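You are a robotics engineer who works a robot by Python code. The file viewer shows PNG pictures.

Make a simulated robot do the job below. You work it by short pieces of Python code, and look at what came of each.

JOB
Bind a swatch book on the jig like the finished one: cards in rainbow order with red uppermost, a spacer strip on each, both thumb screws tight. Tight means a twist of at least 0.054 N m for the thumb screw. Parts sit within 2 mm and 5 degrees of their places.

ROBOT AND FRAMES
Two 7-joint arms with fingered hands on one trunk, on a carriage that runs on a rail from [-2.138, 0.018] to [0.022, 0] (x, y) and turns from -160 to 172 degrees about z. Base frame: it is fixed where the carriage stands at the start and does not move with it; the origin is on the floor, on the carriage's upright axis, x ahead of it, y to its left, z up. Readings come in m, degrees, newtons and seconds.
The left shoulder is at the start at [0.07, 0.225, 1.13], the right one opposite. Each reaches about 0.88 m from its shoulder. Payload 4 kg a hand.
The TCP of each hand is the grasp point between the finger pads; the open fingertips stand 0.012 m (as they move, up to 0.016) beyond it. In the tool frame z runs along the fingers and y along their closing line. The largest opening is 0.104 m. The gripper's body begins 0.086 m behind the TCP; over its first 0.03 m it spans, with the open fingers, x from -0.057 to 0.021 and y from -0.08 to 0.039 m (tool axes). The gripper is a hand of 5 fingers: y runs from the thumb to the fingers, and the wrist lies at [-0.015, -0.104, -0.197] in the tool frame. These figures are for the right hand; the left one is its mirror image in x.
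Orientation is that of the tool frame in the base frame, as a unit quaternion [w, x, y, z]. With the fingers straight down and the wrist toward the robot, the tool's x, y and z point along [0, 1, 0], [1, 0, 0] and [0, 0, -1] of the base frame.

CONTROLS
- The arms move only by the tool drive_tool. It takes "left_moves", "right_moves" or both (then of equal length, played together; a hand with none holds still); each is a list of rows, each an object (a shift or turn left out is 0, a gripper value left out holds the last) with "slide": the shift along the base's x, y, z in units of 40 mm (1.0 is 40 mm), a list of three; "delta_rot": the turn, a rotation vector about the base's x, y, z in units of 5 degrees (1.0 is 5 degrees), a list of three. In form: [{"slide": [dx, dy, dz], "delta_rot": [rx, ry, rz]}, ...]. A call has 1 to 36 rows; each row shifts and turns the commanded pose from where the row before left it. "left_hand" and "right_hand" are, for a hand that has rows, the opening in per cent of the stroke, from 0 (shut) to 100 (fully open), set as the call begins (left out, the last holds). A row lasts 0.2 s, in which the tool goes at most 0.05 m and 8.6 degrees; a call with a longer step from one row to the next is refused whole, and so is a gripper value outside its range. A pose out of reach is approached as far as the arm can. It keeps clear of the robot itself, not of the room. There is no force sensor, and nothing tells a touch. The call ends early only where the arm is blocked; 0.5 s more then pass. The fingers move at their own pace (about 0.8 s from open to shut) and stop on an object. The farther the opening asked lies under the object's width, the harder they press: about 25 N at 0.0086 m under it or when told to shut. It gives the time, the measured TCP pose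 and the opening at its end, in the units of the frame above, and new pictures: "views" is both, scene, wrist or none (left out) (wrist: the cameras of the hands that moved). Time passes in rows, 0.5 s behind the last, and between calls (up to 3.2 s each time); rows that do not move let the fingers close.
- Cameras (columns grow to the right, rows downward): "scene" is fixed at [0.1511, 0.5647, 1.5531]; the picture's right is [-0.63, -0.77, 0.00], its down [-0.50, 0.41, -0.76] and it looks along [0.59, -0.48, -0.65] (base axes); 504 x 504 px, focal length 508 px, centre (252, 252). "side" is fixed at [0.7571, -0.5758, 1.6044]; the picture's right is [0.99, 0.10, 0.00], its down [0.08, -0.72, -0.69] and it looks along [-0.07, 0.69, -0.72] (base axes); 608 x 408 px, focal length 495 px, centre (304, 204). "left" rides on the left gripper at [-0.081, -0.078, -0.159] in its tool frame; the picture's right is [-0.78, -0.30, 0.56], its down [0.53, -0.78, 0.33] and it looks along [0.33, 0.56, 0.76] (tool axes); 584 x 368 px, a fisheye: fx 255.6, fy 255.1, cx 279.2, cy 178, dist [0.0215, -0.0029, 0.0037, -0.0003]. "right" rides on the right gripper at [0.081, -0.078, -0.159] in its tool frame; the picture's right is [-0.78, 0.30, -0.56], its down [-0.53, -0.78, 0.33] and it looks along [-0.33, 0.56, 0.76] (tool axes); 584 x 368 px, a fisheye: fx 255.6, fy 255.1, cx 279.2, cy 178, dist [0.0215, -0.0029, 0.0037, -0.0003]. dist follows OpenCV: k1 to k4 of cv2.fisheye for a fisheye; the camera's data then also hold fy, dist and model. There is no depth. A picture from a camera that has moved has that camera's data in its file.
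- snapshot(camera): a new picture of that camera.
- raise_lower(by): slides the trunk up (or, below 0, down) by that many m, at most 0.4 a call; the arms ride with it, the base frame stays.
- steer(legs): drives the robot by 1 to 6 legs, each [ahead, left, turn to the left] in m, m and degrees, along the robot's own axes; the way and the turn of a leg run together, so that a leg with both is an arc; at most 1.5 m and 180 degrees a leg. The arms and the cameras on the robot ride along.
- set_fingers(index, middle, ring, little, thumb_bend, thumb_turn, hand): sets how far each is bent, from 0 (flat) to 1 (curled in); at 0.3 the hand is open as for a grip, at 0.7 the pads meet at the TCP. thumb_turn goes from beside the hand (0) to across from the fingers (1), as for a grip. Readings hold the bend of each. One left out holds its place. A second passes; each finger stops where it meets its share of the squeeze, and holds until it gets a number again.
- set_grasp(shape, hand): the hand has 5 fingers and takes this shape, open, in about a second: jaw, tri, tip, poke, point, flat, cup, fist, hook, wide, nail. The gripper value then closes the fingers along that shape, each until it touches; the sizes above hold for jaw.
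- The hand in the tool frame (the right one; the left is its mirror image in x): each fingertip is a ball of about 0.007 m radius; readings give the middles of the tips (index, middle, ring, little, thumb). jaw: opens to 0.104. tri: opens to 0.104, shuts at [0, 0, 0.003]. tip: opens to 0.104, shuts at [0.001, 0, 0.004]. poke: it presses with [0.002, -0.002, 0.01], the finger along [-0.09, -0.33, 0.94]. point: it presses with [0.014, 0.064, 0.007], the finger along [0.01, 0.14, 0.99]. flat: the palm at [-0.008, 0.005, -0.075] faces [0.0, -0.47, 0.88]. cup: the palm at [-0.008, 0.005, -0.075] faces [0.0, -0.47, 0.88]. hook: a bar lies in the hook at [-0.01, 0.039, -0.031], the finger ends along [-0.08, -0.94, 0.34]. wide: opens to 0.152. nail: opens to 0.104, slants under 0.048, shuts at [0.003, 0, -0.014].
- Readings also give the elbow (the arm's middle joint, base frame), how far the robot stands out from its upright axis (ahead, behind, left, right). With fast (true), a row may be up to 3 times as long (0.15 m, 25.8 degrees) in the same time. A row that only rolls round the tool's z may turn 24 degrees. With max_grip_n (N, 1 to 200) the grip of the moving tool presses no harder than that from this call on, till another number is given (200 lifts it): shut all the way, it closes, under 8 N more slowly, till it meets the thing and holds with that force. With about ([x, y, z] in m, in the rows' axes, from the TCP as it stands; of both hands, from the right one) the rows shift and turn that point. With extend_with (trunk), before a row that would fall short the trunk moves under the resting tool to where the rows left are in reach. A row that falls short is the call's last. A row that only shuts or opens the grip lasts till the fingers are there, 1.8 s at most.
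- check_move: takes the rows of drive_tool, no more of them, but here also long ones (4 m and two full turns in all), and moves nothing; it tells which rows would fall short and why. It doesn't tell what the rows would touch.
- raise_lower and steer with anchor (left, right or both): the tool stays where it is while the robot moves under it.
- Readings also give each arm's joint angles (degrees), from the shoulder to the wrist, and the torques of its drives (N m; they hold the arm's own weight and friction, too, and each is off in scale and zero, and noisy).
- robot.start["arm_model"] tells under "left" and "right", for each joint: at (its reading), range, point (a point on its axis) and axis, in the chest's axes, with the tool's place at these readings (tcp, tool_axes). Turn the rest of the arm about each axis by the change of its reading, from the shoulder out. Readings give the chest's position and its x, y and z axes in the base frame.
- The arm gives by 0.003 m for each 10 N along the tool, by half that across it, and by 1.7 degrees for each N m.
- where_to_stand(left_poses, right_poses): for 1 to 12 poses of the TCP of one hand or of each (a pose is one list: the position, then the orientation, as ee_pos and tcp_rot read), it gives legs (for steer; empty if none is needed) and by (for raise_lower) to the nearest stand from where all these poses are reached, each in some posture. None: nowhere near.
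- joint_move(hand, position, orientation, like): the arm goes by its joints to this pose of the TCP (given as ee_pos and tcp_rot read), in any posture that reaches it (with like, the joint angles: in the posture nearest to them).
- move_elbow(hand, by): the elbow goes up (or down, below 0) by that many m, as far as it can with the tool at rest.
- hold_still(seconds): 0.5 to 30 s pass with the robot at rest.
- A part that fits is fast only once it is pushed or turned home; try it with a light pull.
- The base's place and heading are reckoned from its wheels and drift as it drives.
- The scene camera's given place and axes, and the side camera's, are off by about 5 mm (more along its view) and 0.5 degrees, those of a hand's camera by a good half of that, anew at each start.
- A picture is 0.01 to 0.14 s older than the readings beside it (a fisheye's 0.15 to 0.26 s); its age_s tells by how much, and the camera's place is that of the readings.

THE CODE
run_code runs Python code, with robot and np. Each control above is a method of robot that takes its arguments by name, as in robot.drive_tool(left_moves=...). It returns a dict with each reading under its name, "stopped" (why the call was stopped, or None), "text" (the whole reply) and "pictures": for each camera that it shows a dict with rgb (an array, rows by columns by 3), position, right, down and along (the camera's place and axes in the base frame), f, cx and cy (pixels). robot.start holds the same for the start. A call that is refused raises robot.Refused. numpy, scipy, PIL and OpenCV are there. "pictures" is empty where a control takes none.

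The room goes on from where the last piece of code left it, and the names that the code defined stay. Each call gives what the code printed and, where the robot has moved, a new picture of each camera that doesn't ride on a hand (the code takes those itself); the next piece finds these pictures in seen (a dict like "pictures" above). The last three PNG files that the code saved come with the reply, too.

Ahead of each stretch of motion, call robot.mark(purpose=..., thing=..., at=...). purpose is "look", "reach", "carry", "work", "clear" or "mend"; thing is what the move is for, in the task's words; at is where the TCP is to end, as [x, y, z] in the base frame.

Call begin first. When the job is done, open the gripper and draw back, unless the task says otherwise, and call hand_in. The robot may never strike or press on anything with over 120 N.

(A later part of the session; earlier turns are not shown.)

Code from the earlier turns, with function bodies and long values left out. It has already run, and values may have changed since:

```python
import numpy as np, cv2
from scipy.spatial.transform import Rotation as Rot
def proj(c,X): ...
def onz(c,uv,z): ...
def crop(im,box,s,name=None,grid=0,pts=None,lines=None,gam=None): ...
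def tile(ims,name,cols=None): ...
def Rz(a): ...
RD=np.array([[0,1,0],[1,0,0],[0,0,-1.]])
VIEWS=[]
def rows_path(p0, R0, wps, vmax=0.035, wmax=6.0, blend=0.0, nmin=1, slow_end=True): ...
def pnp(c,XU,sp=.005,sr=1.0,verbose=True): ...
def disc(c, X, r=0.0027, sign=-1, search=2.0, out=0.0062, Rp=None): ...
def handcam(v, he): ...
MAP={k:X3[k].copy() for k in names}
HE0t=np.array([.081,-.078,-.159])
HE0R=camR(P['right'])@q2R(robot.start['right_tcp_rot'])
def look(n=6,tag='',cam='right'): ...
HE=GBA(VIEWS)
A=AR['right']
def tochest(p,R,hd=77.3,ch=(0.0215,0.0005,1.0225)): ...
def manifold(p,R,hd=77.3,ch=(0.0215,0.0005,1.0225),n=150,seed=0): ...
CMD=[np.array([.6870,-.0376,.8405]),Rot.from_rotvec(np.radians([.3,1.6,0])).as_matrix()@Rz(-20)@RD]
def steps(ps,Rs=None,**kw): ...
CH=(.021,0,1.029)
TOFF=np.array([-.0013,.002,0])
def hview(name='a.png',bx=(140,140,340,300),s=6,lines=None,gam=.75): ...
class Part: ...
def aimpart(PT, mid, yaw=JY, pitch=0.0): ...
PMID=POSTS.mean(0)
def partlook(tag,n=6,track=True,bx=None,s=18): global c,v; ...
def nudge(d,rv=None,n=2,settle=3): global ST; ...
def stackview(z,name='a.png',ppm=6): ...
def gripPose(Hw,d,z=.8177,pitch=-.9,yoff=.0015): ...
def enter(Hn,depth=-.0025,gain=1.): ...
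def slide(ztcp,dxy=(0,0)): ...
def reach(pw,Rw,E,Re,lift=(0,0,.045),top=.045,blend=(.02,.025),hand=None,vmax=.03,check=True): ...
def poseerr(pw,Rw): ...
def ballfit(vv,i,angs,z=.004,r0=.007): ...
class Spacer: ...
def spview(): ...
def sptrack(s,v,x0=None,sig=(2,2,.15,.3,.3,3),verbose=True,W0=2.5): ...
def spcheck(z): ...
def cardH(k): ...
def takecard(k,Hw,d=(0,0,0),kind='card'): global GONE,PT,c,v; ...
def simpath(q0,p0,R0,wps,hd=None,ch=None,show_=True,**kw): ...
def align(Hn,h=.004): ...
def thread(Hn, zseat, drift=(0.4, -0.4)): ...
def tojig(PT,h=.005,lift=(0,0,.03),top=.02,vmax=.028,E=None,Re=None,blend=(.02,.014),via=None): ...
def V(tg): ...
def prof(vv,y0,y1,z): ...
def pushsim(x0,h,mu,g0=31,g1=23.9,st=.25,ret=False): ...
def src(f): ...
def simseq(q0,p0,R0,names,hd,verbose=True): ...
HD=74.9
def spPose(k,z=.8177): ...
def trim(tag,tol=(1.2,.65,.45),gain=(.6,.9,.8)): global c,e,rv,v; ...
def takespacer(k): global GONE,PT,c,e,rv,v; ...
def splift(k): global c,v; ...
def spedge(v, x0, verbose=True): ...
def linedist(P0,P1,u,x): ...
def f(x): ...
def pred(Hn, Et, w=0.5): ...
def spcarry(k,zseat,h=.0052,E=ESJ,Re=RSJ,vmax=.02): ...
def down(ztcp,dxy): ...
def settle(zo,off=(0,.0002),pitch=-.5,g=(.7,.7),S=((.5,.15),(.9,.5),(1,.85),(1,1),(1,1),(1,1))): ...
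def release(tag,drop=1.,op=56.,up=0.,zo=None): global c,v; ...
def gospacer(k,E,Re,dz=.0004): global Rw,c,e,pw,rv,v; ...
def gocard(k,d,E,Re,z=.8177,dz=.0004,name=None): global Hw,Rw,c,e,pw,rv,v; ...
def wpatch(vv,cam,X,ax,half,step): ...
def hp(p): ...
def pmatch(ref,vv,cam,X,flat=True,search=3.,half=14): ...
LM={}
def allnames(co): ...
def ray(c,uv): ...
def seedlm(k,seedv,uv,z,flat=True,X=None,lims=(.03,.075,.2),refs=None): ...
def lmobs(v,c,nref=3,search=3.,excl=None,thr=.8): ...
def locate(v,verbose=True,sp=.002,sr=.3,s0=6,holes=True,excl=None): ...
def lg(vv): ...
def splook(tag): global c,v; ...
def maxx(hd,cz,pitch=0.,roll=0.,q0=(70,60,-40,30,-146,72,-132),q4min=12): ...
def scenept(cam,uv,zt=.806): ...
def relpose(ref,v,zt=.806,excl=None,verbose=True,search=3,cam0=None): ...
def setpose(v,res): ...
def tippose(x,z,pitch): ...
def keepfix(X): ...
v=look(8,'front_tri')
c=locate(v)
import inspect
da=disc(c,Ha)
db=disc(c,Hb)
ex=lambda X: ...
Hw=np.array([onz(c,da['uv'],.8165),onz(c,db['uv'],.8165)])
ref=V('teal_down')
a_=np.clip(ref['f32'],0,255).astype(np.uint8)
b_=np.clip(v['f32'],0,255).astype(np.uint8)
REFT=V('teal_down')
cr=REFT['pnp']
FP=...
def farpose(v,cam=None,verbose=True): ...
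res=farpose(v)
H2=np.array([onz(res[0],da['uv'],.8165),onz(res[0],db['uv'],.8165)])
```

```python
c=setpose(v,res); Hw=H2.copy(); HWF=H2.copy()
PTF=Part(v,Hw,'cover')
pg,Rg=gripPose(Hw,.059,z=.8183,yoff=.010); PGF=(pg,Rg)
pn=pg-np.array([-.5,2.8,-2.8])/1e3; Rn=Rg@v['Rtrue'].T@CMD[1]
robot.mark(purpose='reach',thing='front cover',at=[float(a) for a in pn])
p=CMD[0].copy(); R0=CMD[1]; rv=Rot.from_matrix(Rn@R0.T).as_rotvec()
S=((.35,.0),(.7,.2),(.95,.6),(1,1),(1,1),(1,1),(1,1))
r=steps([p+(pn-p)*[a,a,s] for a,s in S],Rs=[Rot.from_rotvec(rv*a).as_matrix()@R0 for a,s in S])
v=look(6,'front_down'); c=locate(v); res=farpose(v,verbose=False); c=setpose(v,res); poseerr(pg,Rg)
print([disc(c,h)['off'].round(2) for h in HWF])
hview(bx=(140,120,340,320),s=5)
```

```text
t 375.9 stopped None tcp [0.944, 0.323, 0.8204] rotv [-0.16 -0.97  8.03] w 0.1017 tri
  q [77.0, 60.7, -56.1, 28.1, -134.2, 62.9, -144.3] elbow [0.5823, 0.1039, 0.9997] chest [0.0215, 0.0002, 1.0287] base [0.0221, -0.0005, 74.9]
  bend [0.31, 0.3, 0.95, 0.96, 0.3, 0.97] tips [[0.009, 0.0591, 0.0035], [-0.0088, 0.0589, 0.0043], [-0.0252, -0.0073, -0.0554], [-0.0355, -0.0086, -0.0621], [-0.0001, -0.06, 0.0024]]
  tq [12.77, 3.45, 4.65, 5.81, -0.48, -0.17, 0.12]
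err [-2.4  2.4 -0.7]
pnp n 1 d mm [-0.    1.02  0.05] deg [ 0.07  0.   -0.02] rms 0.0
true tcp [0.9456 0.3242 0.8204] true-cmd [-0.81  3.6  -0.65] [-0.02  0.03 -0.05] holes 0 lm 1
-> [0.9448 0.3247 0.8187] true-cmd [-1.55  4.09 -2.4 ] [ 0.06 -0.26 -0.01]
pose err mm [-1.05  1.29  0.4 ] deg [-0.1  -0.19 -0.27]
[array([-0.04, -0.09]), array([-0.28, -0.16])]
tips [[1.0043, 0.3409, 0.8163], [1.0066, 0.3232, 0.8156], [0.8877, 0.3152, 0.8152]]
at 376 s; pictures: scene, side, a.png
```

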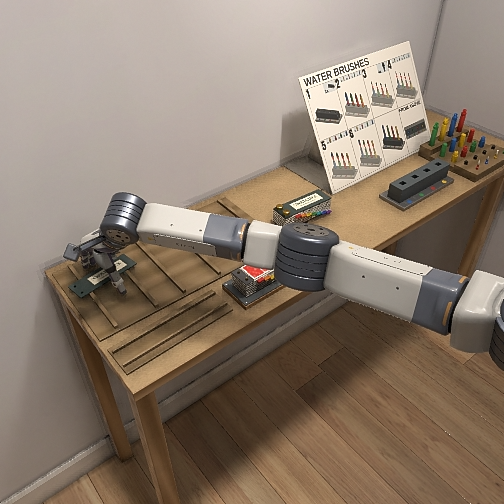

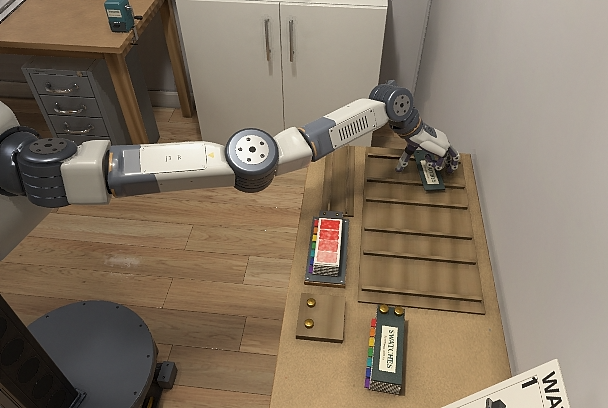

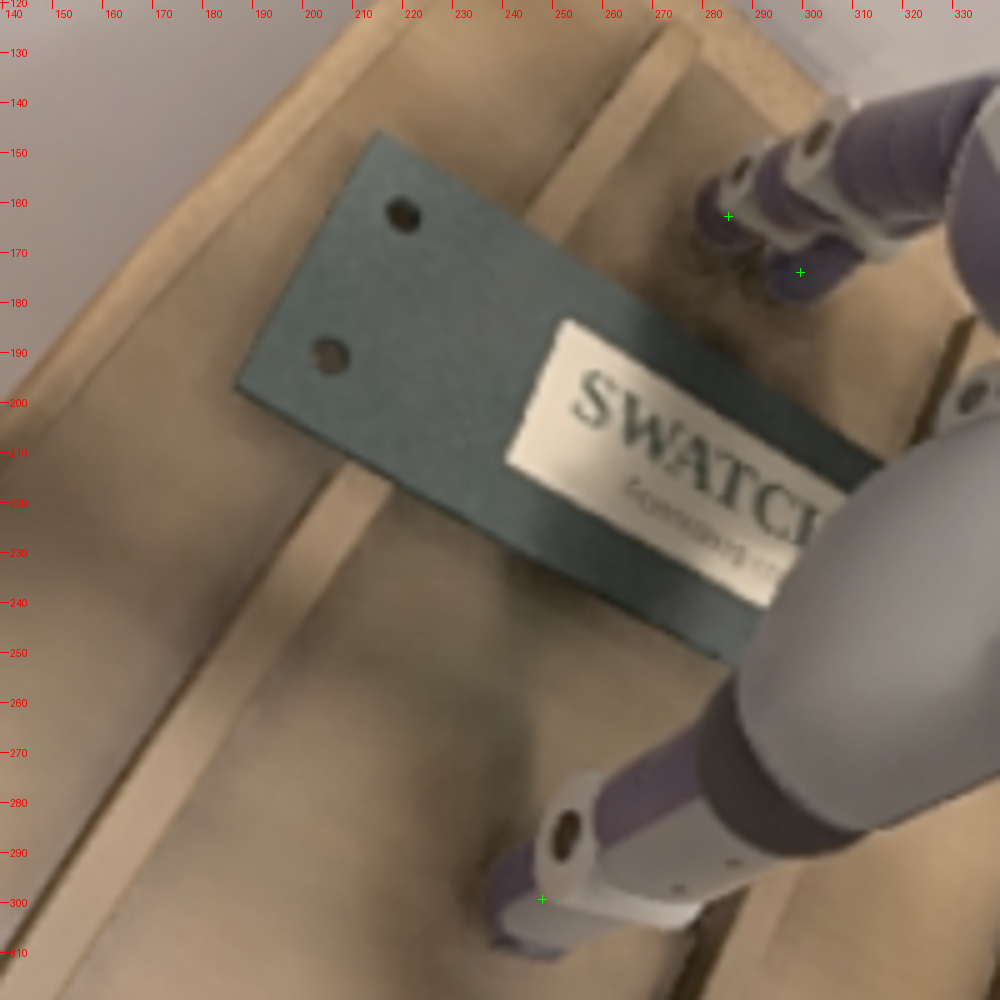

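```python
for x in VIEWS:
    if x['tag'].endswith('_grip') and 'ptrue' in x:
        tw=x['ptrue']+(x['tips'][[0,1,4]]+TOFF)@x['Rtrue'].T
        print(x['tag'],x['ptrue'].round(4),tw[:,2].round(4))
```

```text
back_grip [0.9239 0.1736 0.8194] [0.8156 0.8162 0.8164]
purple_grip [0.847  0.1762 0.8208] [0.8168 0.8182 0.8181]
sp0_grip [0.7476 0.1839 0.8178] [0.8148 0.8152 0.8147]
blue_grip [1.0009 0.0196 0.817 ] [0.8138 0.813  0.8128]
sp1_grip [0.7472 0.2181 0.8166] [0.8131 0.8125 0.8133]
sp1b_grip [0.7483 0.2096 0.8177] [0.8142 0.814  0.8139]
sp1c_grip [0.7489 0.2086 0.8175] [0.814  0.814  0.8146]
teal_grip [0.9262 0.3281 0.8179] [0.8144 0.8138 0.8147]
sp2_grip [0.7452 0.2523 0.8172] [0.8147 0.814  0.8138]
green_grip [0.8454 0.0336 0.818 ] [0.815  0.8153 0.8149]
sp3_grip [0.7453 0.2866 0.8173] [0.8136 0.8133 0.8133]
yellow_grip [1.0028 0.1489 0.8179] [0.8145 0.8143 0.8154]
sp4_grip [0.7444 0.3208 0.8174] [0.8137 0.8144 0.8144]
orange_grip [0.8469 0.3177 0.8184] [0.8146 0.8166 0.8146]
sp5_grip [0.7431 0.3554 0.8175] [0.8135 0.8141 0.814 ]
red_grip [0.9223 0.0211 0.8186] [0.8147 0.8146 0.8152]
sp6_grip [0.7434 0.3884 0.8178] [0.814  0.8144 0.8138]
at 376 s; pictures: none, as the robot has not moved
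```

```python
Hw=np.array([onz(c,disc(c,h)['uv'],.8165) for h in HWF]); print(Hw,np.linalg.norm(Hw[0]-Hw[1]))
PT=Part(v,Hw,'cover')
r=steps([CMD[0]+np.array([0,0,-.0004])]*8,right_hand=40.,max_grip_n=4)
v=look(6,'front_grip'); c=locate(v); res=farpose(v,verbose=False); c=setpose(v,res)
for x0 in ([0,-10,0,0,0,0],[0,-5,0,0,0,0]):
    PT.track(v,x0=x0,sig=(4,30,3,4,4,6))
    if PT.cc>.8: break
hview(bx=(140,120,340,320),s=5)
```

```text
[[0.93444436 0.38140758 0.8165    ]
 [0.96008899 0.38533847 0.8165    ]] 0.025944151252154615
t 378.7 stopped None tcp [0.944, 0.3229, 0.8204] rotv [-0.32 -0.81  8.03] w 0.0447 tri
  q [76.9, 60.7, -56.1, 28.2, -134.2, 62.9, -144.3] elbow [0.5823, 0.1039, 0.9997] chest [0.0215, 0.0002, 1.0287] base [0.0221, -0.0005, 74.9]
  bend [0.54, 0.54, 0.99, 1.0, 0.51, 1.0] tips [[0.0094, 0.0268, 0.0043], [-0.0089, 0.0294, 0.0037], [-0.0247, -0.0059, -0.062], [-0.0369, -0.0072, -0.0676], [0.0001, -0.0328, 0.0032]]
  tq [13.47, 3.07, 5.3, 5.55, -0.57, -0.22, -0.1]
err [-2.4  2.3 -0.3]
pnp n 1 d mm [ 0.22  0.9  -0.01] deg [ 0.06 -0.02 -0.02] rms 0.0
true tcp [0.9458 0.324  0.8203] true-cmd [-0.57  3.41 -0.37] [-0.03  0.01 -0.07] holes 0 lm 1
-> [0.945  0.3244 0.8184] true-cmd [-1.43  3.8  -2.29] [ 0.03 -0.27 -0.09]
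track [ -1.41 -10.26  -0.01  -0.03  -0.79  -2.41] sd [0.03 0.05 0.03 0.06 0.06 0.05] cc 0.980 holes(tool mm) [[56.08, -15.12, 2.81], [57.47, 10.84, 3.29]]
tips [[0.9724, 0.3364, 0.8146], [0.9775, 0.3186, 0.8153], [0.9147, 0.3189, 0.8146]]
at 379 s; pictures: scene, side, a.png
```

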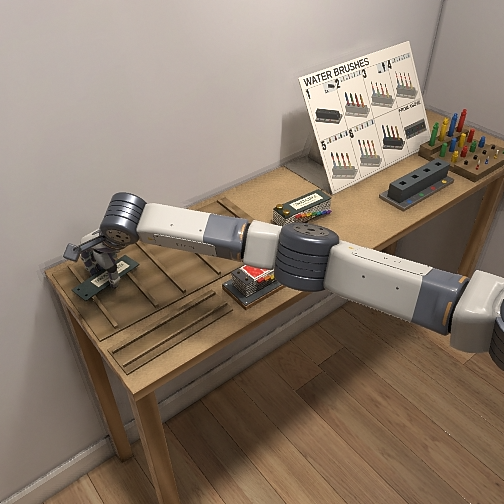

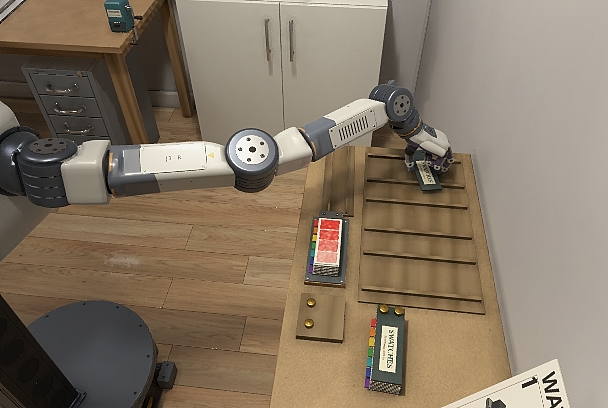

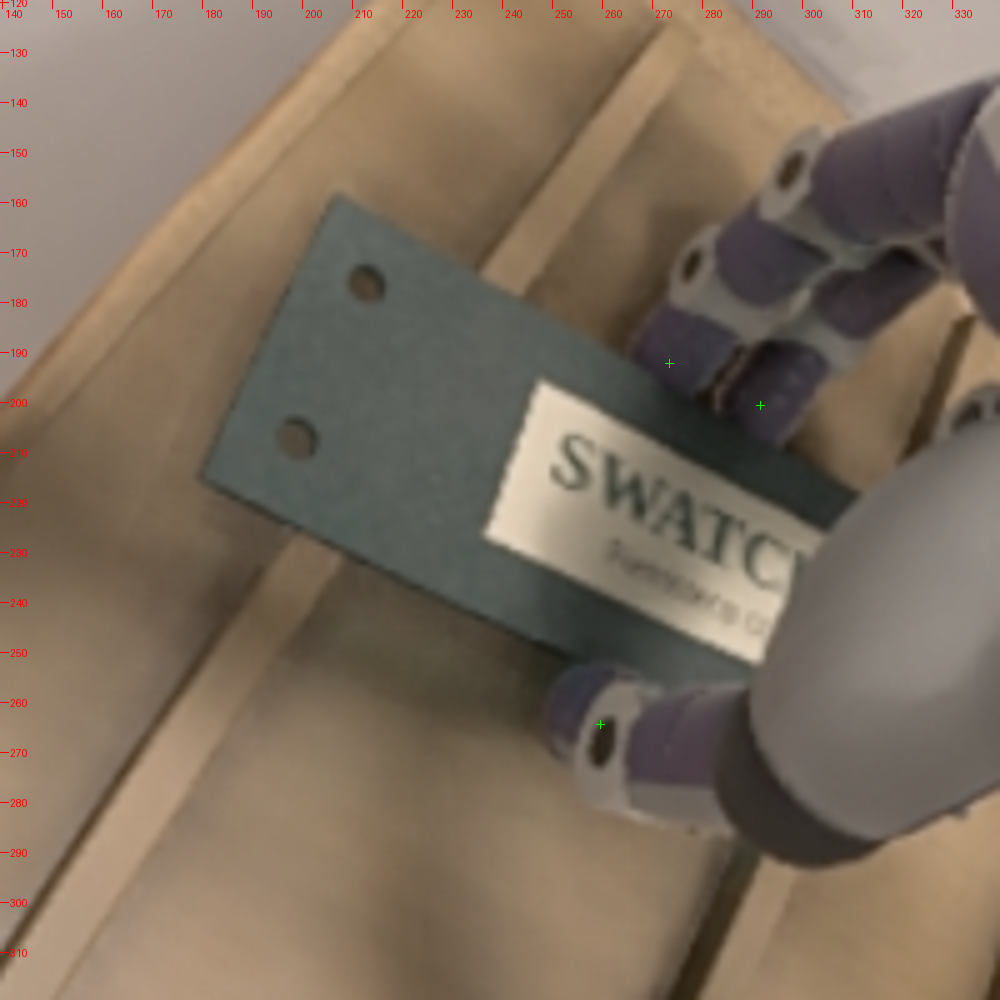

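```python
pw,Rw=aimpart(PT,PMID+[0,0,.006])
robot.mark(purpose='carry',thing='front cover',at=[float(a) for a in pw])
r=tojig(PT,h=.006,lift=(0,0,.055))
Hn=partlook('front_j1')
```

```text
margins [88. 20. 72. 26. 28. 38. 26.] end [  67.  127.  -75.  118. -118.   70.  -99.] elbow [ 0.49 -0.23  1.11] min elbow z 1.00
t 382.6 stopped None tcp [0.7347, 0.0641, 0.8633] rotv [ 0.49 -0.97 -3.16] w 0.0435 tri
  q [71.3, 126.1, -75.9, 118.3, -118.2, 73.1, -101.1] elbow [0.4872, -0.2329, 1.09] chest [0.021, -0.0007, 1.0254] base [0.0221, -0.0005, 74.9]
  bend [0.54, 0.54, 1.0, 1.0, 0.53, 1.0] tips [[0.0077, 0.0274, 0.0042], [-0.0093, 0.0279, 0.004], [-0.0255, -0.005, -0.0621], [-0.0375, -0.0074, -0.0681], [0.0013, -0.0319, 0.003]]
  tq [-3.73, 4.02, 10.64, 0.37, -0.84, 0.15, -0.05]
  rows 19 err mm [-1.3  1.1 -0.7] deg [-0.04  0.33  0.2 ]
pnp n 22 d mm [ 0.19  1.52 -1.38] deg [ 0.01  0.09 -0.03] rms 0.16
true tcp [0.7351 0.0656 0.8618] true-cmd [-0.88  2.52 -2.24] [0.11 0.45 0.22] holes 1 lm 21
track [ -1.42 -10.18  -0.02  -0.03  -0.81  -2.35] sd [0.03 0.05 0.03 0.07 0.06 0.06] cc 0.967 holes(tool mm) [[56.08, -14.98, 2.82], [57.45, 10.98, 3.3]]
holes-posts mm [[-0.12, 0.95, 5.66], [-0.42, 1.05, 5.57]] mean [-0.27  1.    5.62] rot [-0.06  0.2  -0.12]
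at 383 s; pictures: scene, side, a.png
```

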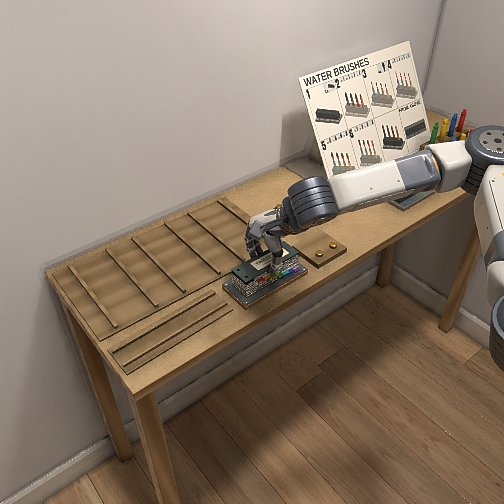

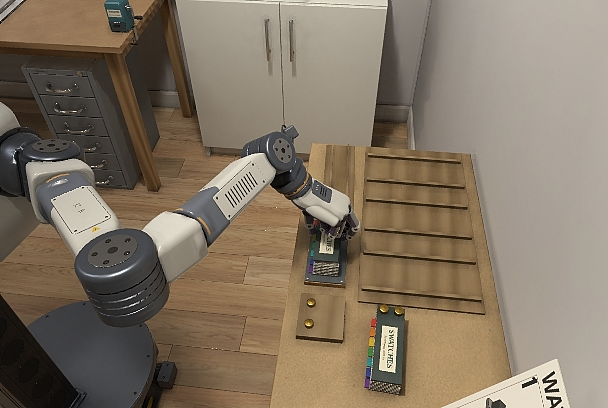

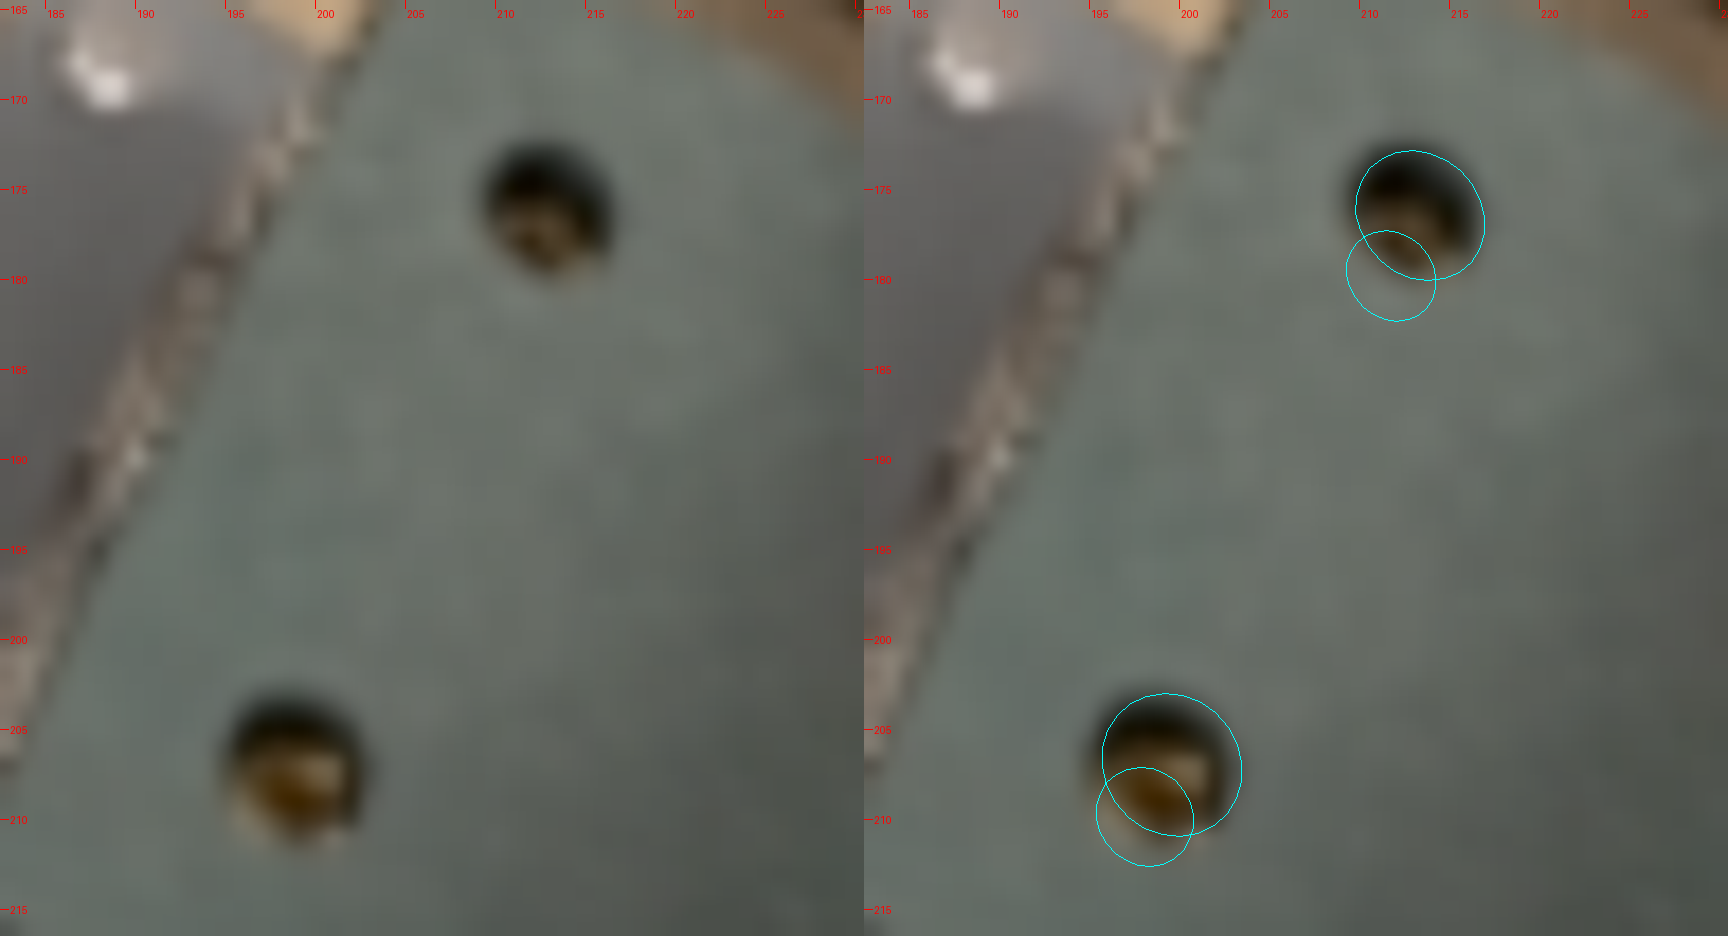

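```python
r=settle(.8552,off=(0,-.0001),pitch=-.4,g=(.8,.9),S=((.7,.1),(1,.4),(1,.8),(1,1),(1,1),(1,1)))
Hn=partlook('front_seat')
```

```text
move [ 0.08 -0.97 -3.78] [-0.35 -0.2  -0.16]
t 383.9 stopped None tcp [0.7358, 0.0635, 0.858] rotv [ 0.08 -1.38 -3.32] w 0.0435 tri
  q [71.0, 126.1, -76.6, 118.4, -119.2, 72.6, -100.5] elbow [0.4894, -0.2357, 1.089] chest [0.0211, -0.0006, 1.0254] base [0.0221, -0.0005, 74.9]
  bend [0.54, 0.54, 1.0, 1.0, 0.52, 1.0] tips [[0.0077, 0.0274, 0.0042], [-0.0093, 0.0279, 0.004], [-0.0255, -0.005, -0.0621], [-0.0375, -0.0074, -0.0681], [0.0013, -0.0319, 0.003]]
  tq [-4.5, 3.62, 10.38, 0.85, -0.9, 0.08, 0.02]
err [-0.3  1.4 -2.2]
pnp n 22 d mm [ 0.37  1.49 -2.13] deg [-0.05  0.02 -0.12] rms 0.17
true tcp [0.7357 0.0642 0.8574] true-cmd [-0.42  2.12 -2.81] [0.13 0.26 0.35] holes 2 lm 20
track [ -1.03 -10.34  -0.12   0.08  -1.01  -1.98] sd [0.03 0.05 0.03 0.05 0.05 0.05] cc 0.961 holes(tool mm) [[56.5, -14.76, 2.92], [57.7, 11.2, 3.45]]
holes-posts mm [[0.71, -0.01, 0.82], [0.41, -0.1, 0.85]] mean [ 0.56 -0.06  0.84] rot [-0.57 -0.08 -0.53]
at 384 s; pictures: scene, side, a.png
```

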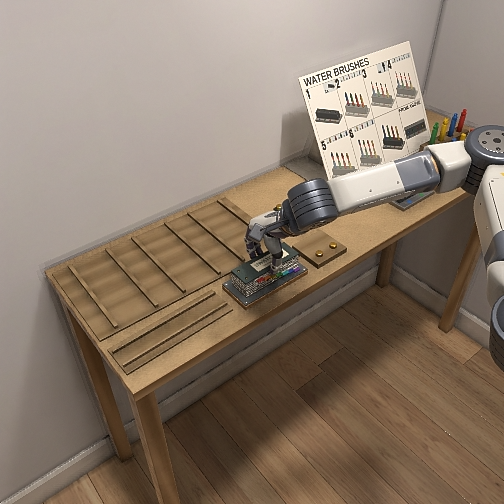

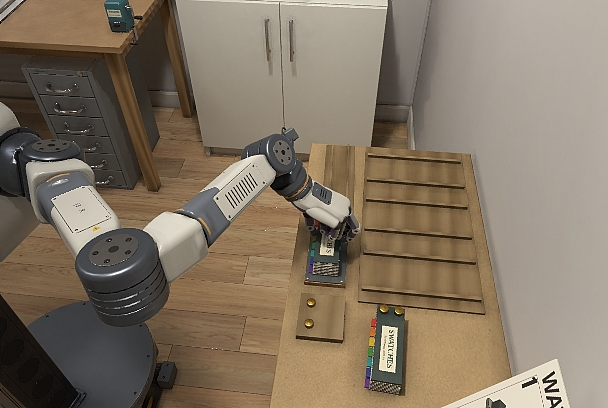

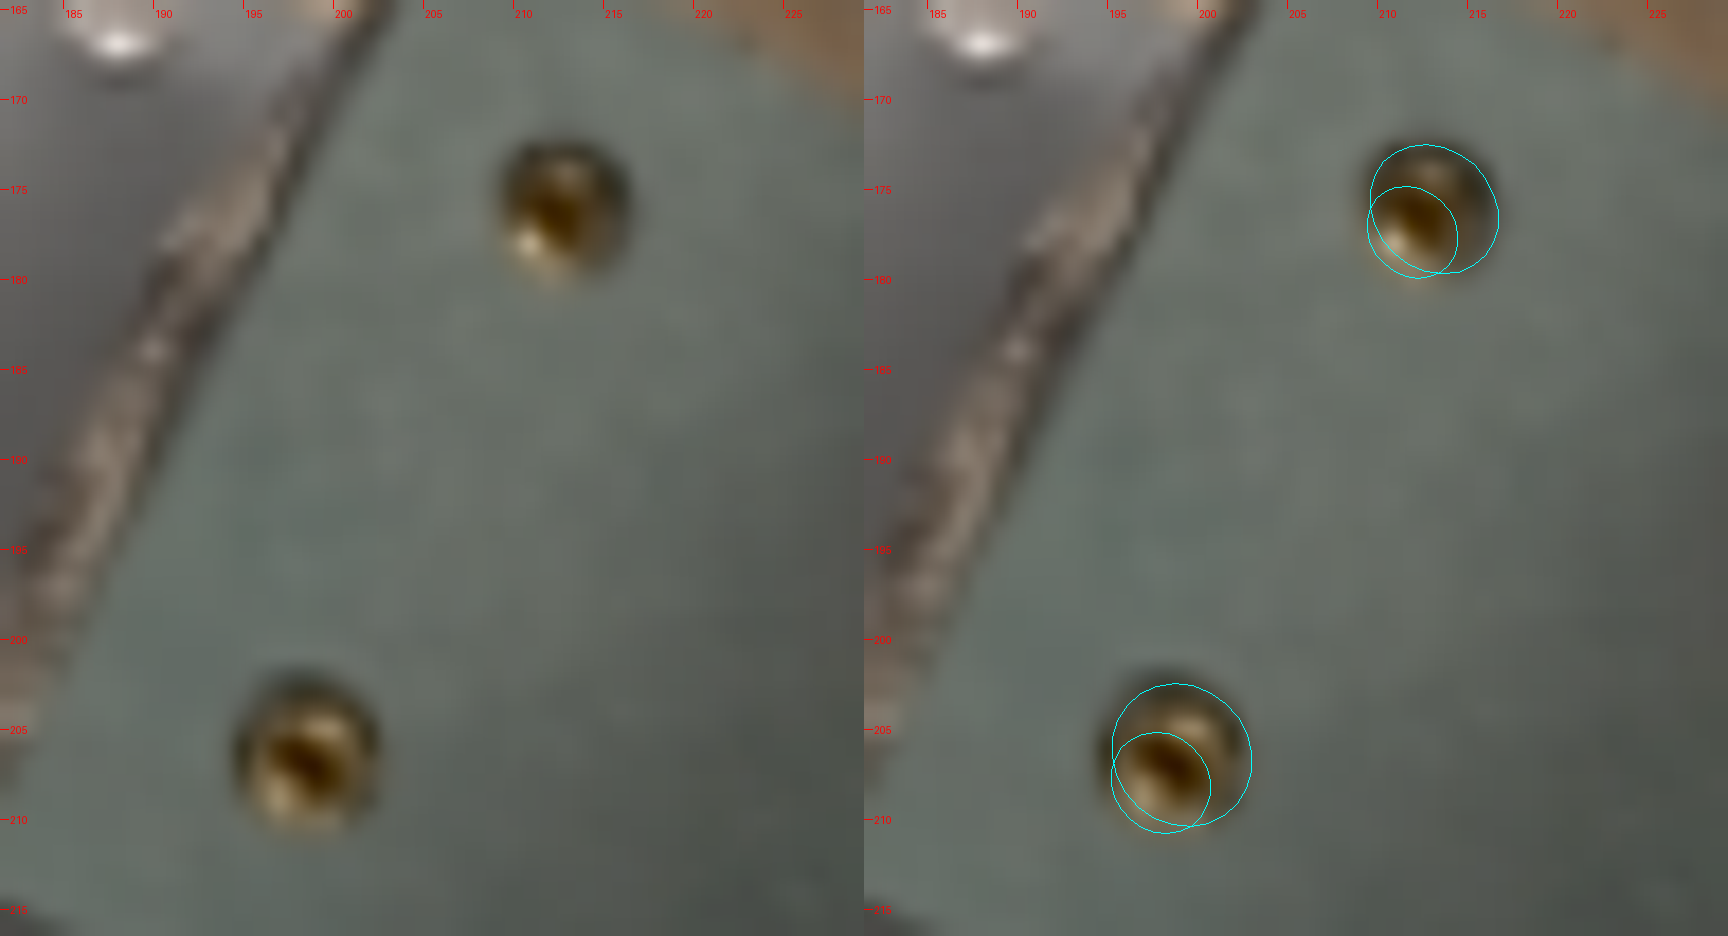

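```python
robot.mark(purpose='clear',thing='front cover',at=[float(a) for a in CMD[0]])
release('front_rel',zo=.8545)
im=np.clip(v['f32'],0,255).astype(np.uint8)
crop(im,(185,165,230,216),18,'b.png',grid=5,gam=.8)
stackview(.8545)
```

```text
t 385.6 stopped None tcp [0.7358, 0.0636, 0.8582] rotv [ 0.08 -1.38 -3.32] w 0.0591 tri
  q [71.0, 126.1, -76.6, 118.4, -119.2, 72.6, -100.5] elbow [0.4894, -0.2357, 1.089] chest [0.0211, -0.0006, 1.0254] base [0.0221, -0.0005, 74.9]
  bend [0.47, 0.48, 0.95, 0.96, 0.47, 1.0] tips [[0.0078, 0.0355, 0.0037], [-0.0089, 0.0359, 0.0033], [-0.0252, -0.0069, -0.0548], [-0.0369, -0.0076, -0.0617], [0.0005, -0.0367, 0.0031]]
  tq [-3.98, 3.39, 10.46, 0.24, -0.84, 0.11, -0.1]
err [-0.3  1.5 -2. ]
pnp n 21 d mm [ 0.31  1.61 -2.  ] deg [-0.05  0.03 -0.09] rms 0.12
true tcp [0.7356 0.0644 0.8577] true-cmd [-0.5   2.31 -2.47] [0.14 0.25 0.39] holes 1 lm 20
cc 0.98 origin-posts [ -0.18   0.55 854.44] mid-ref [ -0.29   0.56 853.99] rot [ 0.44  1.3  -0.11]
at 386 s; pictures: scene, side, b.png, a.png
```

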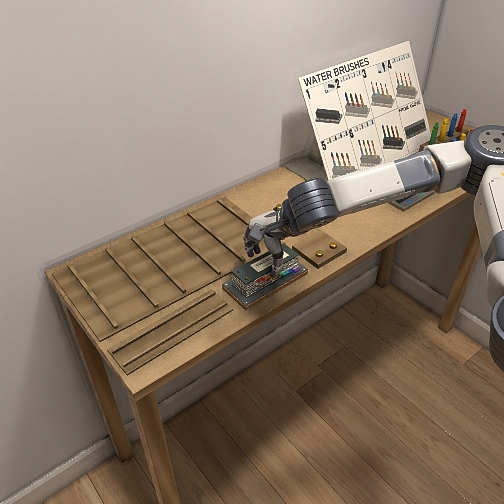

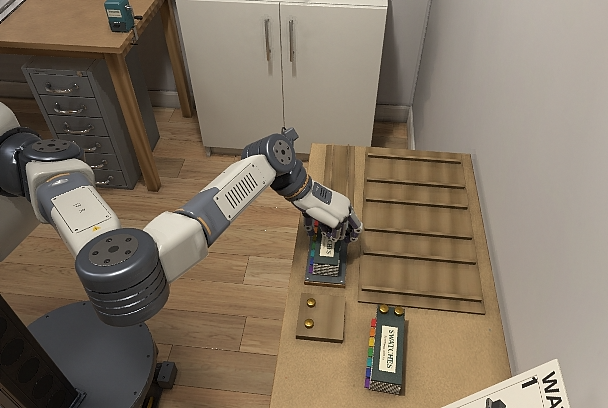

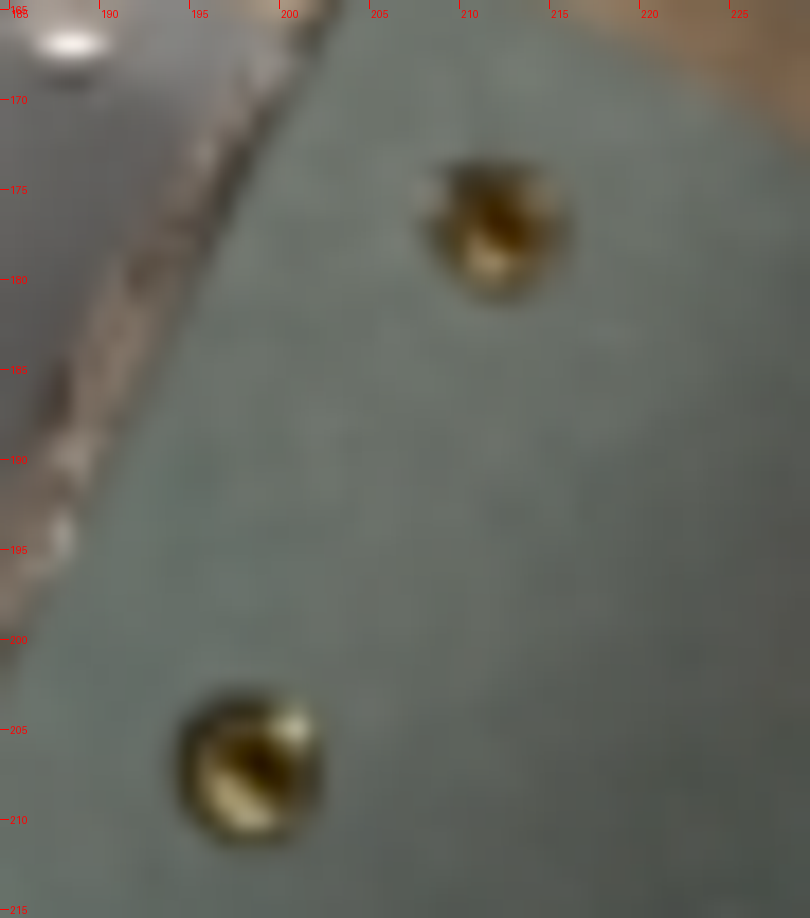

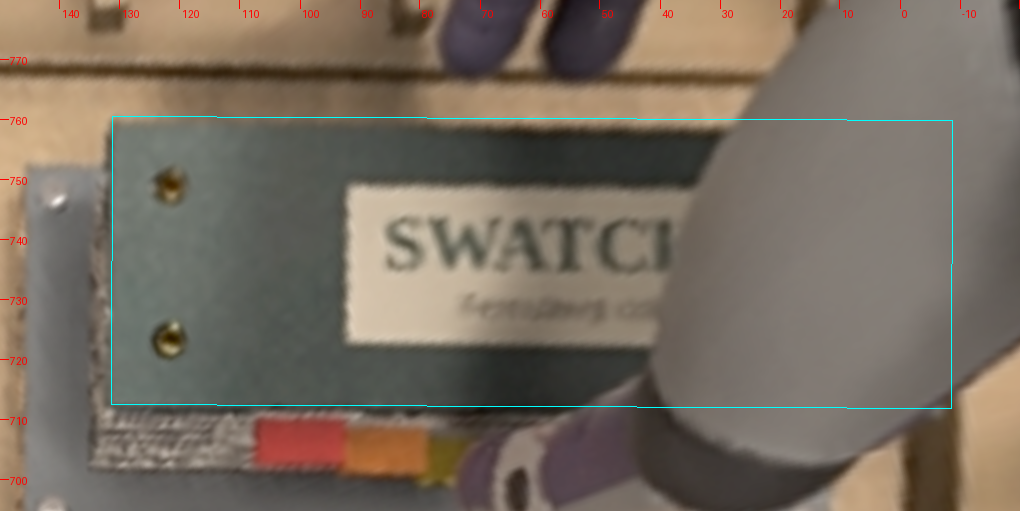

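```python
print(ST["right joints allow a turn about the tool's z of"],ST['trunk travel left (down, up)'],HD,CH)
def sweep(p,hd,q0,yaws,ch=None):
    ch=np.array(ST['chest position']) if ch is None else ch; q=np.array(q0,float); out=[]
    for y in yaws:
        q,e=A.ik(*tochest(np.array(p),Rz(y)@RD,hd,ch),q,mar=1); el=Rz(hd)@A.fk(q)[2][3]+ch
        out.append((y,q.copy(),e,el))
    return out
import time; t0=time.time()
P=np.array([.7365,.1213,.866])
for hd in (75,55,35,15):
    print('heading',hd)
    for yaw in range(-180,180,30):
        M=manifold(P,Rz(yaw)@RD,hd,np.array(ST['chest position']),n=24)
        s=''
        for sg in (1,-1):
            MM=[m for m in M if m[2][5]*sg>0]
            if MM:
                b=max(MM,key=lambda m:m[1]); s+='  | m%3d sw%4d %s'%(b[1],b[0],b[2].round(0).astype(int).tolist())
        print('  ',yaw,s)
print(time.time()-t0)
```

```text
[330.0, -50.0] [-0.519, 0.421] 74.9 (0.021, 0, 1.029)
heading 75
   -180   | m 10 sw -24 [130, 42, 122, 57, 27, 104, -1]  | m  8 sw  41 [-17, 115, -25, 57, 155, -104, -148]
   -150   | m 14 sw -34 [124, 34, 120, 60, 19, 101, -29]  | m  3 sw  49 [-22, 113, -12, 60, 135, -110, -168]
   -120   | m 22 sw -28 [128, 28, 125, 71, 2, 85, -48]  | m  1 sw  -5 [140, 37, 138, 71, 163, -87, 146]
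   -90   | m 32 sw -93 [91, 9, 85, 85, 54, 83, -108]  | m 20 sw-111 [79, 12, 73, 85, -112, -94, 65]
   -60   | m 26 sw -68 [109, 3, 101, 99, 43, 49, -129]  | m 25 sw -75 [104, 2, 96, 99, -129, -53, 46]
   -30   | m 23 sw -20 [146, 15, 123, 110, -30, 17, -99]  | m 18 sw -40 [131, 8, 114, 110, -145, -18, 25]
   0   | m 29 sw-113 [74, 9, 74, 115, 123, 86, 139]  | m 28 sw  78 [63, 118, -68, 115, 64, -74, 81]
   30   | m 31 sw -57 [120, 15, 98, 112, 108, 62, 86]  | m 24 sw  86 [79, 123, -78, 112, 73, -60, 41]
   60   | m 22 sw -24 [148, 28, 105, 103, 82, 55, 64]  | m 24 sw  91 [86, 123, -82, 103, 96, -57, -5]
   90   | m 17 sw -16 [152, 37, 108, 90, 61, 67, 54]  | m 29 sw  87 [79, 118, -79, 90, 122, -65, -49]
   120   | m 33 sw  81 [66, 110, -71, 75, -45, 82, 98]  | m 23 sw -32 [135, 39, 107, 75, -119, -92, -145]
   150   | m 15 sw   5 [155, 52, 128, 63, 17, 91, 35]  | m 10 sw  -6 [147, 48, 124, 63, -153, -93, -151]
heading 55
   -180   | m  3 sw -29 [113, 24, 139, 41, 36, 112, 9]  | m  1 sw  48 [-65, 132, 32, 41, 152, -110, -143]
   -150   | m  4 sw -32 [112, 18, 139, 42, 22, 111, -18]  | m  0 sw -55 [105, 13, 118, 42, -139, -115, 154]
   -120   | m 14 sw -39 [113, 8, 133, 54, 15, 97, -47]  | m  3 sw  45 [-61, 138, 29, 54, 125, -111, 169]
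   -90   | m 14 sw-111 [81, -9, 68, 70, 68, 101, -102]  | m 13 sw-106 [84, -10, 73, 70, -116, -98, 79]
   -60   | m  7 sw-115 [76, -16, 64, 86, 78, 85, -134]  | m 17 sw  54 [-46, 130, 28, 86, 93, -95, 135]
   -30   | m 20 sw  53 [-34, 127, 17, 99, -98, 78, -64]  | m 25 sw  60 [-37, 122, 24, 99, 78, -84, 115]
   0   | m 36 sw  70 [-26, 111, 18, 106, -112, 72, -92]  | m 29 sw  61 [-22, 118, 9, 106, 72, -65, 91]
   30   | m 37 sw  82 [-8, 99, 7, 106, -109, 60, -130]  | m 38 sw  73 [-6, 106, 0, 106, 75, -54, 53]
   60   | m 18 sw -81 [100, -4, 93, 98, 117, 92, 81]  | m 45 sw  94 [54, 90, -47, 98, 89, -59, 4]
   90   | m 23 sw  88 [-42, 96, 43, 85, -62, 62, 138]  | m 43 sw 102 [48, 83, -36, 85, 106, -71, -38]
   120   | m 23 sw  44 [-36, 123, 2, 68, -9, 69, 82]  | m 19 sw -33 [123, 20, 128, 68, -115, -90, -136]
   150   | m 13 sw  38 [-52, 129, 12, 52, -9, 92, 58]  | m  9 sw -38 [115, 21, 128, 52, -123, -106, -153]
heading 35
   -180 
   -150 
   -120 
   -90   | m  4 sw-118 [84, -18, 60, 39, 78, 111, -84]  | m  6 sw  47 [107, 13, -134, 39, 108, -108, 139]
   -60   | m  1 sw-139 [69, -21, 36, 64, 96, 103, -120]  | m 17 sw  55 [112, 23, -128, 64, 92, -97, 126]
   -30   | m 19 sw  77 [104, 37, -106, 81, -113, 95, -74]  | m 10 sw-161 [57, -12, 15, 81, -54, -105, 34]
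   0   | m 23 sw 101 [84, 47, -74, 90, -130, 91, -107]  | m  7 sw 177 [51, 5, 1, 90, -16, -108, 22]
   30   | m 29 sw 113 [70, 50, -54, 91, -126, 81, -142]  | m 45 sw  95 [89, 54, -82, 91, 64, -69, 45]
   60   | m  5 sw 156 [53, 28, -9, 84, -135, 97, 166]  | m 52 sw  99 [85, 56, -75, 83, 84, -63, 2]
   90   | m 15 sw 152 [60, 31, -14, 68, -116, 99, 137]  | m 45 sw  99 [87, 51, -78, 68, 108, -70, -41]
   120   | m  8 sw 144 [73, 30, -28, 46, -102, 107, 105]  | m 17 sw 121 [80, 37, -53, 46, 99, -98, -74]
   150 
heading 15
   -180 
   -150 
   -120 
   -90 
   -60 
   -30   | m 23 sw  82 [96, 4, -95, 52, -119, 92, -88]  | m  5 sw  32 [115, -6, -141, 52, 106, -70, 95]
   0   | m 31 sw 100 [88, 14, -78, 66, -130, 83, -114]  | m 23 sw  53 [112, 9, -124, 66, 86, -59, 76]
   30   | m 24 sw 106 [84, 20, -72, 68, -121, 71, -148]  | m 44 sw  86 [96, 21, -93, 68, 74, -60, 38]
   60   | m 10 sw 150 [69, 7, -29, 59, -133, 85, 161]  | m 44 sw  84 [96, 21, -96, 59, 103, -54, -10]
   90   | m 27 sw 144 [80, 5, -35, 34, -111, 87, 124]  | m 31 sw  79 [96, 11, -100, 34, 132, -69, -59]
   120 
   150 
30.57400679588318
at 386 s; pictures: none, as the robot has not moved
```

```python
def sweep(p,hd,q0,yaws,ch=None,pr=True,every=30):
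    ch=np.array(ST['chest position']) if ch is None else np.array(ch); q=np.array(q0,float); out=[]
    for y in yaws:
        q,e=A.ik(*tochest(np.array(p),Rz(y)@RD,hd,ch),q,mar=1); el=Rz(hd)@A.fk(q)[2][3]+ch
        out.append((y,q.copy(),e,el))
        if pr and y%every==0: print('   ',y,q.round(0).astype(int).tolist(),'%.4f'%e,el.round(2))
    return out
qc=np.array(ST['right_joint angles'])
for hd,q0 in ((75,qc),(55,[75,90,-70,106,-120,75,-100])):
    for zc in (1.025,1.2):
        print('hd',hd,'chest z',zc,'current family, cw'); o=sweep(P,hd,q0,range(0,-181,-5),ch=(.021,0,zc))
        print('  ccw'); sweep(P,hd,o[0][1],range(5,61,5),ch=(.021,0,zc))
for hd,q0 in ((75,[63,118,-68,115,64,-74,81]),(55,[75,90,-70,106,60,-75,80]),(45,[80,70,-70,100,60,-75,80])):
    for zc in (1.025,1.15):
        print('hd',hd,'chest z',zc,'flipped'); o=sweep(P,hd,q0,range(0,151,5),ch=(.021,0,zc))
```

```text
hd 75 chest z 1.025 current family, cw
    0 [70, 117, -71, 115, -118, 77, -101] 0.0000 [ 0.52 -0.19  1.08]
    -30 [67, 108, -67, 110, -119, 100, -75] 0.0000 [ 0.56 -0.15  1.07]
    -60 [44, 101, -45, 99, -110, 114, -49] 0.0000 [ 0.58 -0.1   1.07]
    -90 [0, 106, -12, 85, -88, 114, -25] 0.0000 [ 0.58 -0.06  1.11]
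    -120 [-16, 109, -5, 71, -68, 114, -6] 0.0000 [ 0.58 -0.03  1.13]
    -150 [-19, 109, -5, 60, -52, 114, 15] 0.0000 [ 0.58 -0.02  1.12]
    -180 [-6, 105, -15, 57, -42, 110, 41] 0.0000 [ 0.58 -0.05  1.11]
  ccw
    30 [73, 124, -76, 112, -105, 57, -138] 0.0000 [ 0.5  -0.22  1.08]
    60 [84, 123, -81, 109, -95, 56, -171] 0.0275 [ 0.5  -0.23  1.04]
hd 75 chest z 1.2 current family, cw
    0 [70, 108, -101, 110, -138, 59, -80] 0.0000 [ 0.55 -0.16  1.23]
    -30 [72, 100, -100, 105, -129, 80, -58] 0.0000 [ 0.57 -0.12  1.21]
    -60 [74, 93, -99, 94, -116, 94, -39] 0.0000 [ 0.59 -0.08  1.2 ]
    -90 [75, 86, -98, 80, -100, 102, -21] 0.0000 [ 0.59 -0.04  1.19]
    -120 [74, 83, -97, 66, -84, 105, -3] 0.0000 [ 0.6  -0.02  1.18]
    -150 [72, 81, -96, 54, -68, 104, 15] 0.0000 [ 0.6  -0.01  1.18]
    -180 [68, 85, -96, 51, -51, 98, 35] 0.0000 [ 0.59 -0.03  1.18]
  ccw
    30 [64, 114, -100, 108, -134, 32, -108] 0.0000 [ 0.54 -0.18  1.25]
    60 [48, 114, -93, 101, -90, 9, -171] 0.0113 [ 0.54 -0.16  1.28]
hd 55 chest z 1.025 current family, cw
    0 [77, 81, -69, 106, -126, 91, -103] 0.0000 [ 0.56 -0.2   1.02]
    -30 [78, 71, -69, 99, -129, 112, -78] 0.0000 [ 0.58 -0.15  1.01]
    -60 [109, 63, -110, 86, -108, 114, -48] 0.0000 [ 0.58 -0.1   1.07]
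    -90 [116, 53, -128, 70, -85, 114, -26] 0.0000 [ 0.57 -0.06  1.11]
    -120 [117, 45, -141, 54, -61, 114, -9] 0.0000 [ 0.57 -0.02  1.12]
    -150 [115, 45, -146, 44, -43, 114, 12] 0.0034 [ 0.57 -0.01  1.11]
    -180 [115, 49, -146, 41, -30, 110, 38] 0.0000 [ 0.57 -0.04  1.11]
  ccw
    30 [76, 88, -69, 106, -114, 70, -134] 0.0000 [ 0.54 -0.24  1.02]
    60 [58, 90, -52, 101, -95, 59, -171] 0.0108 [ 0.53 -0.25  1.03]
hd 55 chest z 1.2 current family, cw
    0 [63, 78, -82, 102, -139, 71, -87] 0.0000 [ 0.56 -0.19  1.16]
    -30 [64, 69, -80, 95, -135, 92, -65] 0.0000 [ 0.57 -0.14  1.14]
    -60 [65, 60, -77, 82, -127, 106, -45] 0.0000 [ 0.58 -0.1   1.12]
    -90 [68, 53, -77, 65, -115, 114, -26] 0.0000 [ 0.58 -0.05  1.12]
    -120 [74, 49, -86, 48, -97, 114, -6] 0.0000 [ 0.58 -0.02  1.14]
    -150 [74, 46, -84, 33, -84, 114, 13] 0.0000 [ 0.57 -0.01  1.13]
    -180 [71, 50, -77, 32, -73, 109, 38] 0.0000 [ 0.58 -0.03  1.13]
  ccw
    30 [62, 84, -84, 101, -132, 47, -118] 0.0000 [ 0.55 -0.22  1.18]
    60 [119, 83, -146, 94, -95, 26, -171] 0.0021 [ 0.55 -0.22  1.21]
hd 75 chest z 1.025 flipped
    0 [63, 118, -68, 115, 64, -74, 81] 0.0000 [ 0.52 -0.19  1.1 ]
    30 [67, 125, -73, 112, 76, -53, 44] 0.0000 [ 0.5  -0.22  1.1 ]
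    60 [75, 124, -78, 103, 102, -51, -7] 0.0000 [ 0.5  -0.23  1.07]
    90 [84, 118, -81, 90, 119, -67, -47] 0.0000 [ 0.52 -0.2   1.04]
    120 [86, 108, -81, 75, 126, -87, -77] 0.0000 [ 0.55 -0.16  1.03]
    150 [86, 98, -80, 63, 124, -107, -103] 0.0000 [ 0.58 -0.11  1.03]
hd 75 chest z 1.15 flipped
    0 [60, 112, -86, 113, 49, -61, 96] 0.0000 [ 0.54 -0.17  1.21]
    30 [56, 118, -88, 111, 56, -33, 65] 0.0000 [ 0.52 -0.18  1.23]
    60 [56, 119, -90, 101, 111, -21, -13] 0.0000 [ 0.52 -0.19  1.23]
    90 [79, 115, -100, 88, 130, -47, -61] 0.0000 [ 0.53 -0.19  1.17]
    120 [85, 106, -103, 74, 135, -70, -91] 0.0000 [ 0.56 -0.15  1.15]
    150 [86, 96, -104, 61, 134, -90, -116] 0.0000 [ 0.58 -0.1   1.15]
hd 55 chest z 1.025 flipped
    0 [77, 81, -69, 106, 54, -91, 77] 0.0000 [ 0.56 -0.2   1.02]
    30 [76, 88, -69, 106, 66, -70, 46] 0.0000 [ 0.54 -0.24  1.02]
    60 [75, 90, -69, 98, 89, -59, 3] 0.0000 [ 0.54 -0.25  1.03]
    90 [76, 85, -68, 85, 111, -68, -39] 0.0000 [ 0.55 -0.23  1.02]
    120 [78, 76, -66, 68, 118, -88, -71] 0.0000 [ 0.57 -0.18  1.01]
    150 [82, 65, -67, 52, 115, -110, -99] 0.0000 [ 0.58 -0.11  1.01]
hd 55 chest z 1.15 flipped
    0 [67, 80, -79, 105, 45, -76, 88] 0.0000 [ 0.56 -0.2   1.12]
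    30 [66, 87, -80, 104, 54, -52, 57] 0.0000 [ 0.54 -0.24  1.14]
    60 [66, 89, -80, 96, 85, -39, 5] 0.0000 [ 0.54 -0.24  1.14]
    90 [66, 84, -78, 83, 117, -50, -49] 0.0000 [ 0.55 -0.22  1.13]
    120 [68, 75, -76, 67, 125, -73, -83] 0.0000 [ 0.57 -0.18  1.11]
    150 [72, 64, -76, 50, 120, -96, -110] 0.0000 [ 0.58 -0.11  1.1 ]
hd 45 chest z 1.025 flipped
    0 [83, 64, -75, 99, 52, -92, 76] 0.0000 [ 0.56 -0.2   1.01]
    30 [82, 71, -73, 100, 63, -72, 45] 0.0000 [ 0.54 -0.24  1.01]
    60 [80, 73, -71, 92, 85, -63, 4] 0.0000 [ 0.54 -0.25  1.01]
    90 [79, 68, -68, 78, 106, -71, -38] 0.0000 [ 0.55 -0.23  1.01]
    120 [82, 58, -67, 60, 113, -90, -71] 0.0000 [ 0.56 -0.17  1.  ]
    150 [87, 45, -70, 39, 111, -111, -103] 0.0000 [ 0.57 -0.09  1.02]
hd 45 chest z 1.15 flipped
    0 [72, 63, -81, 98, 44, -79, 85] 0.0000 [ 0.55 -0.2   1.1 ]
    30 [71, 70, -81, 98, 53, -57, 54] 0.0000 [ 0.54 -0.24  1.11]
    60 [72, 72, -81, 90, 81, -44, 5] 0.0000 [ 0.54 -0.25  1.11]
    90 [70, 67, -76, 76, 110, -55, -46] 0.0000 [ 0.55 -0.23  1.1 ]
    120 [72, 57, -74, 58, 118, -78, -81] 0.0000 [ 0.56 -0.17  1.09]
    150 [77, 44, -76, 36, 115, -100, -113] 0.0000 [ 0.57 -0.09  1.1 ]
at 386 s; pictures: none, as the robot has not moved
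```

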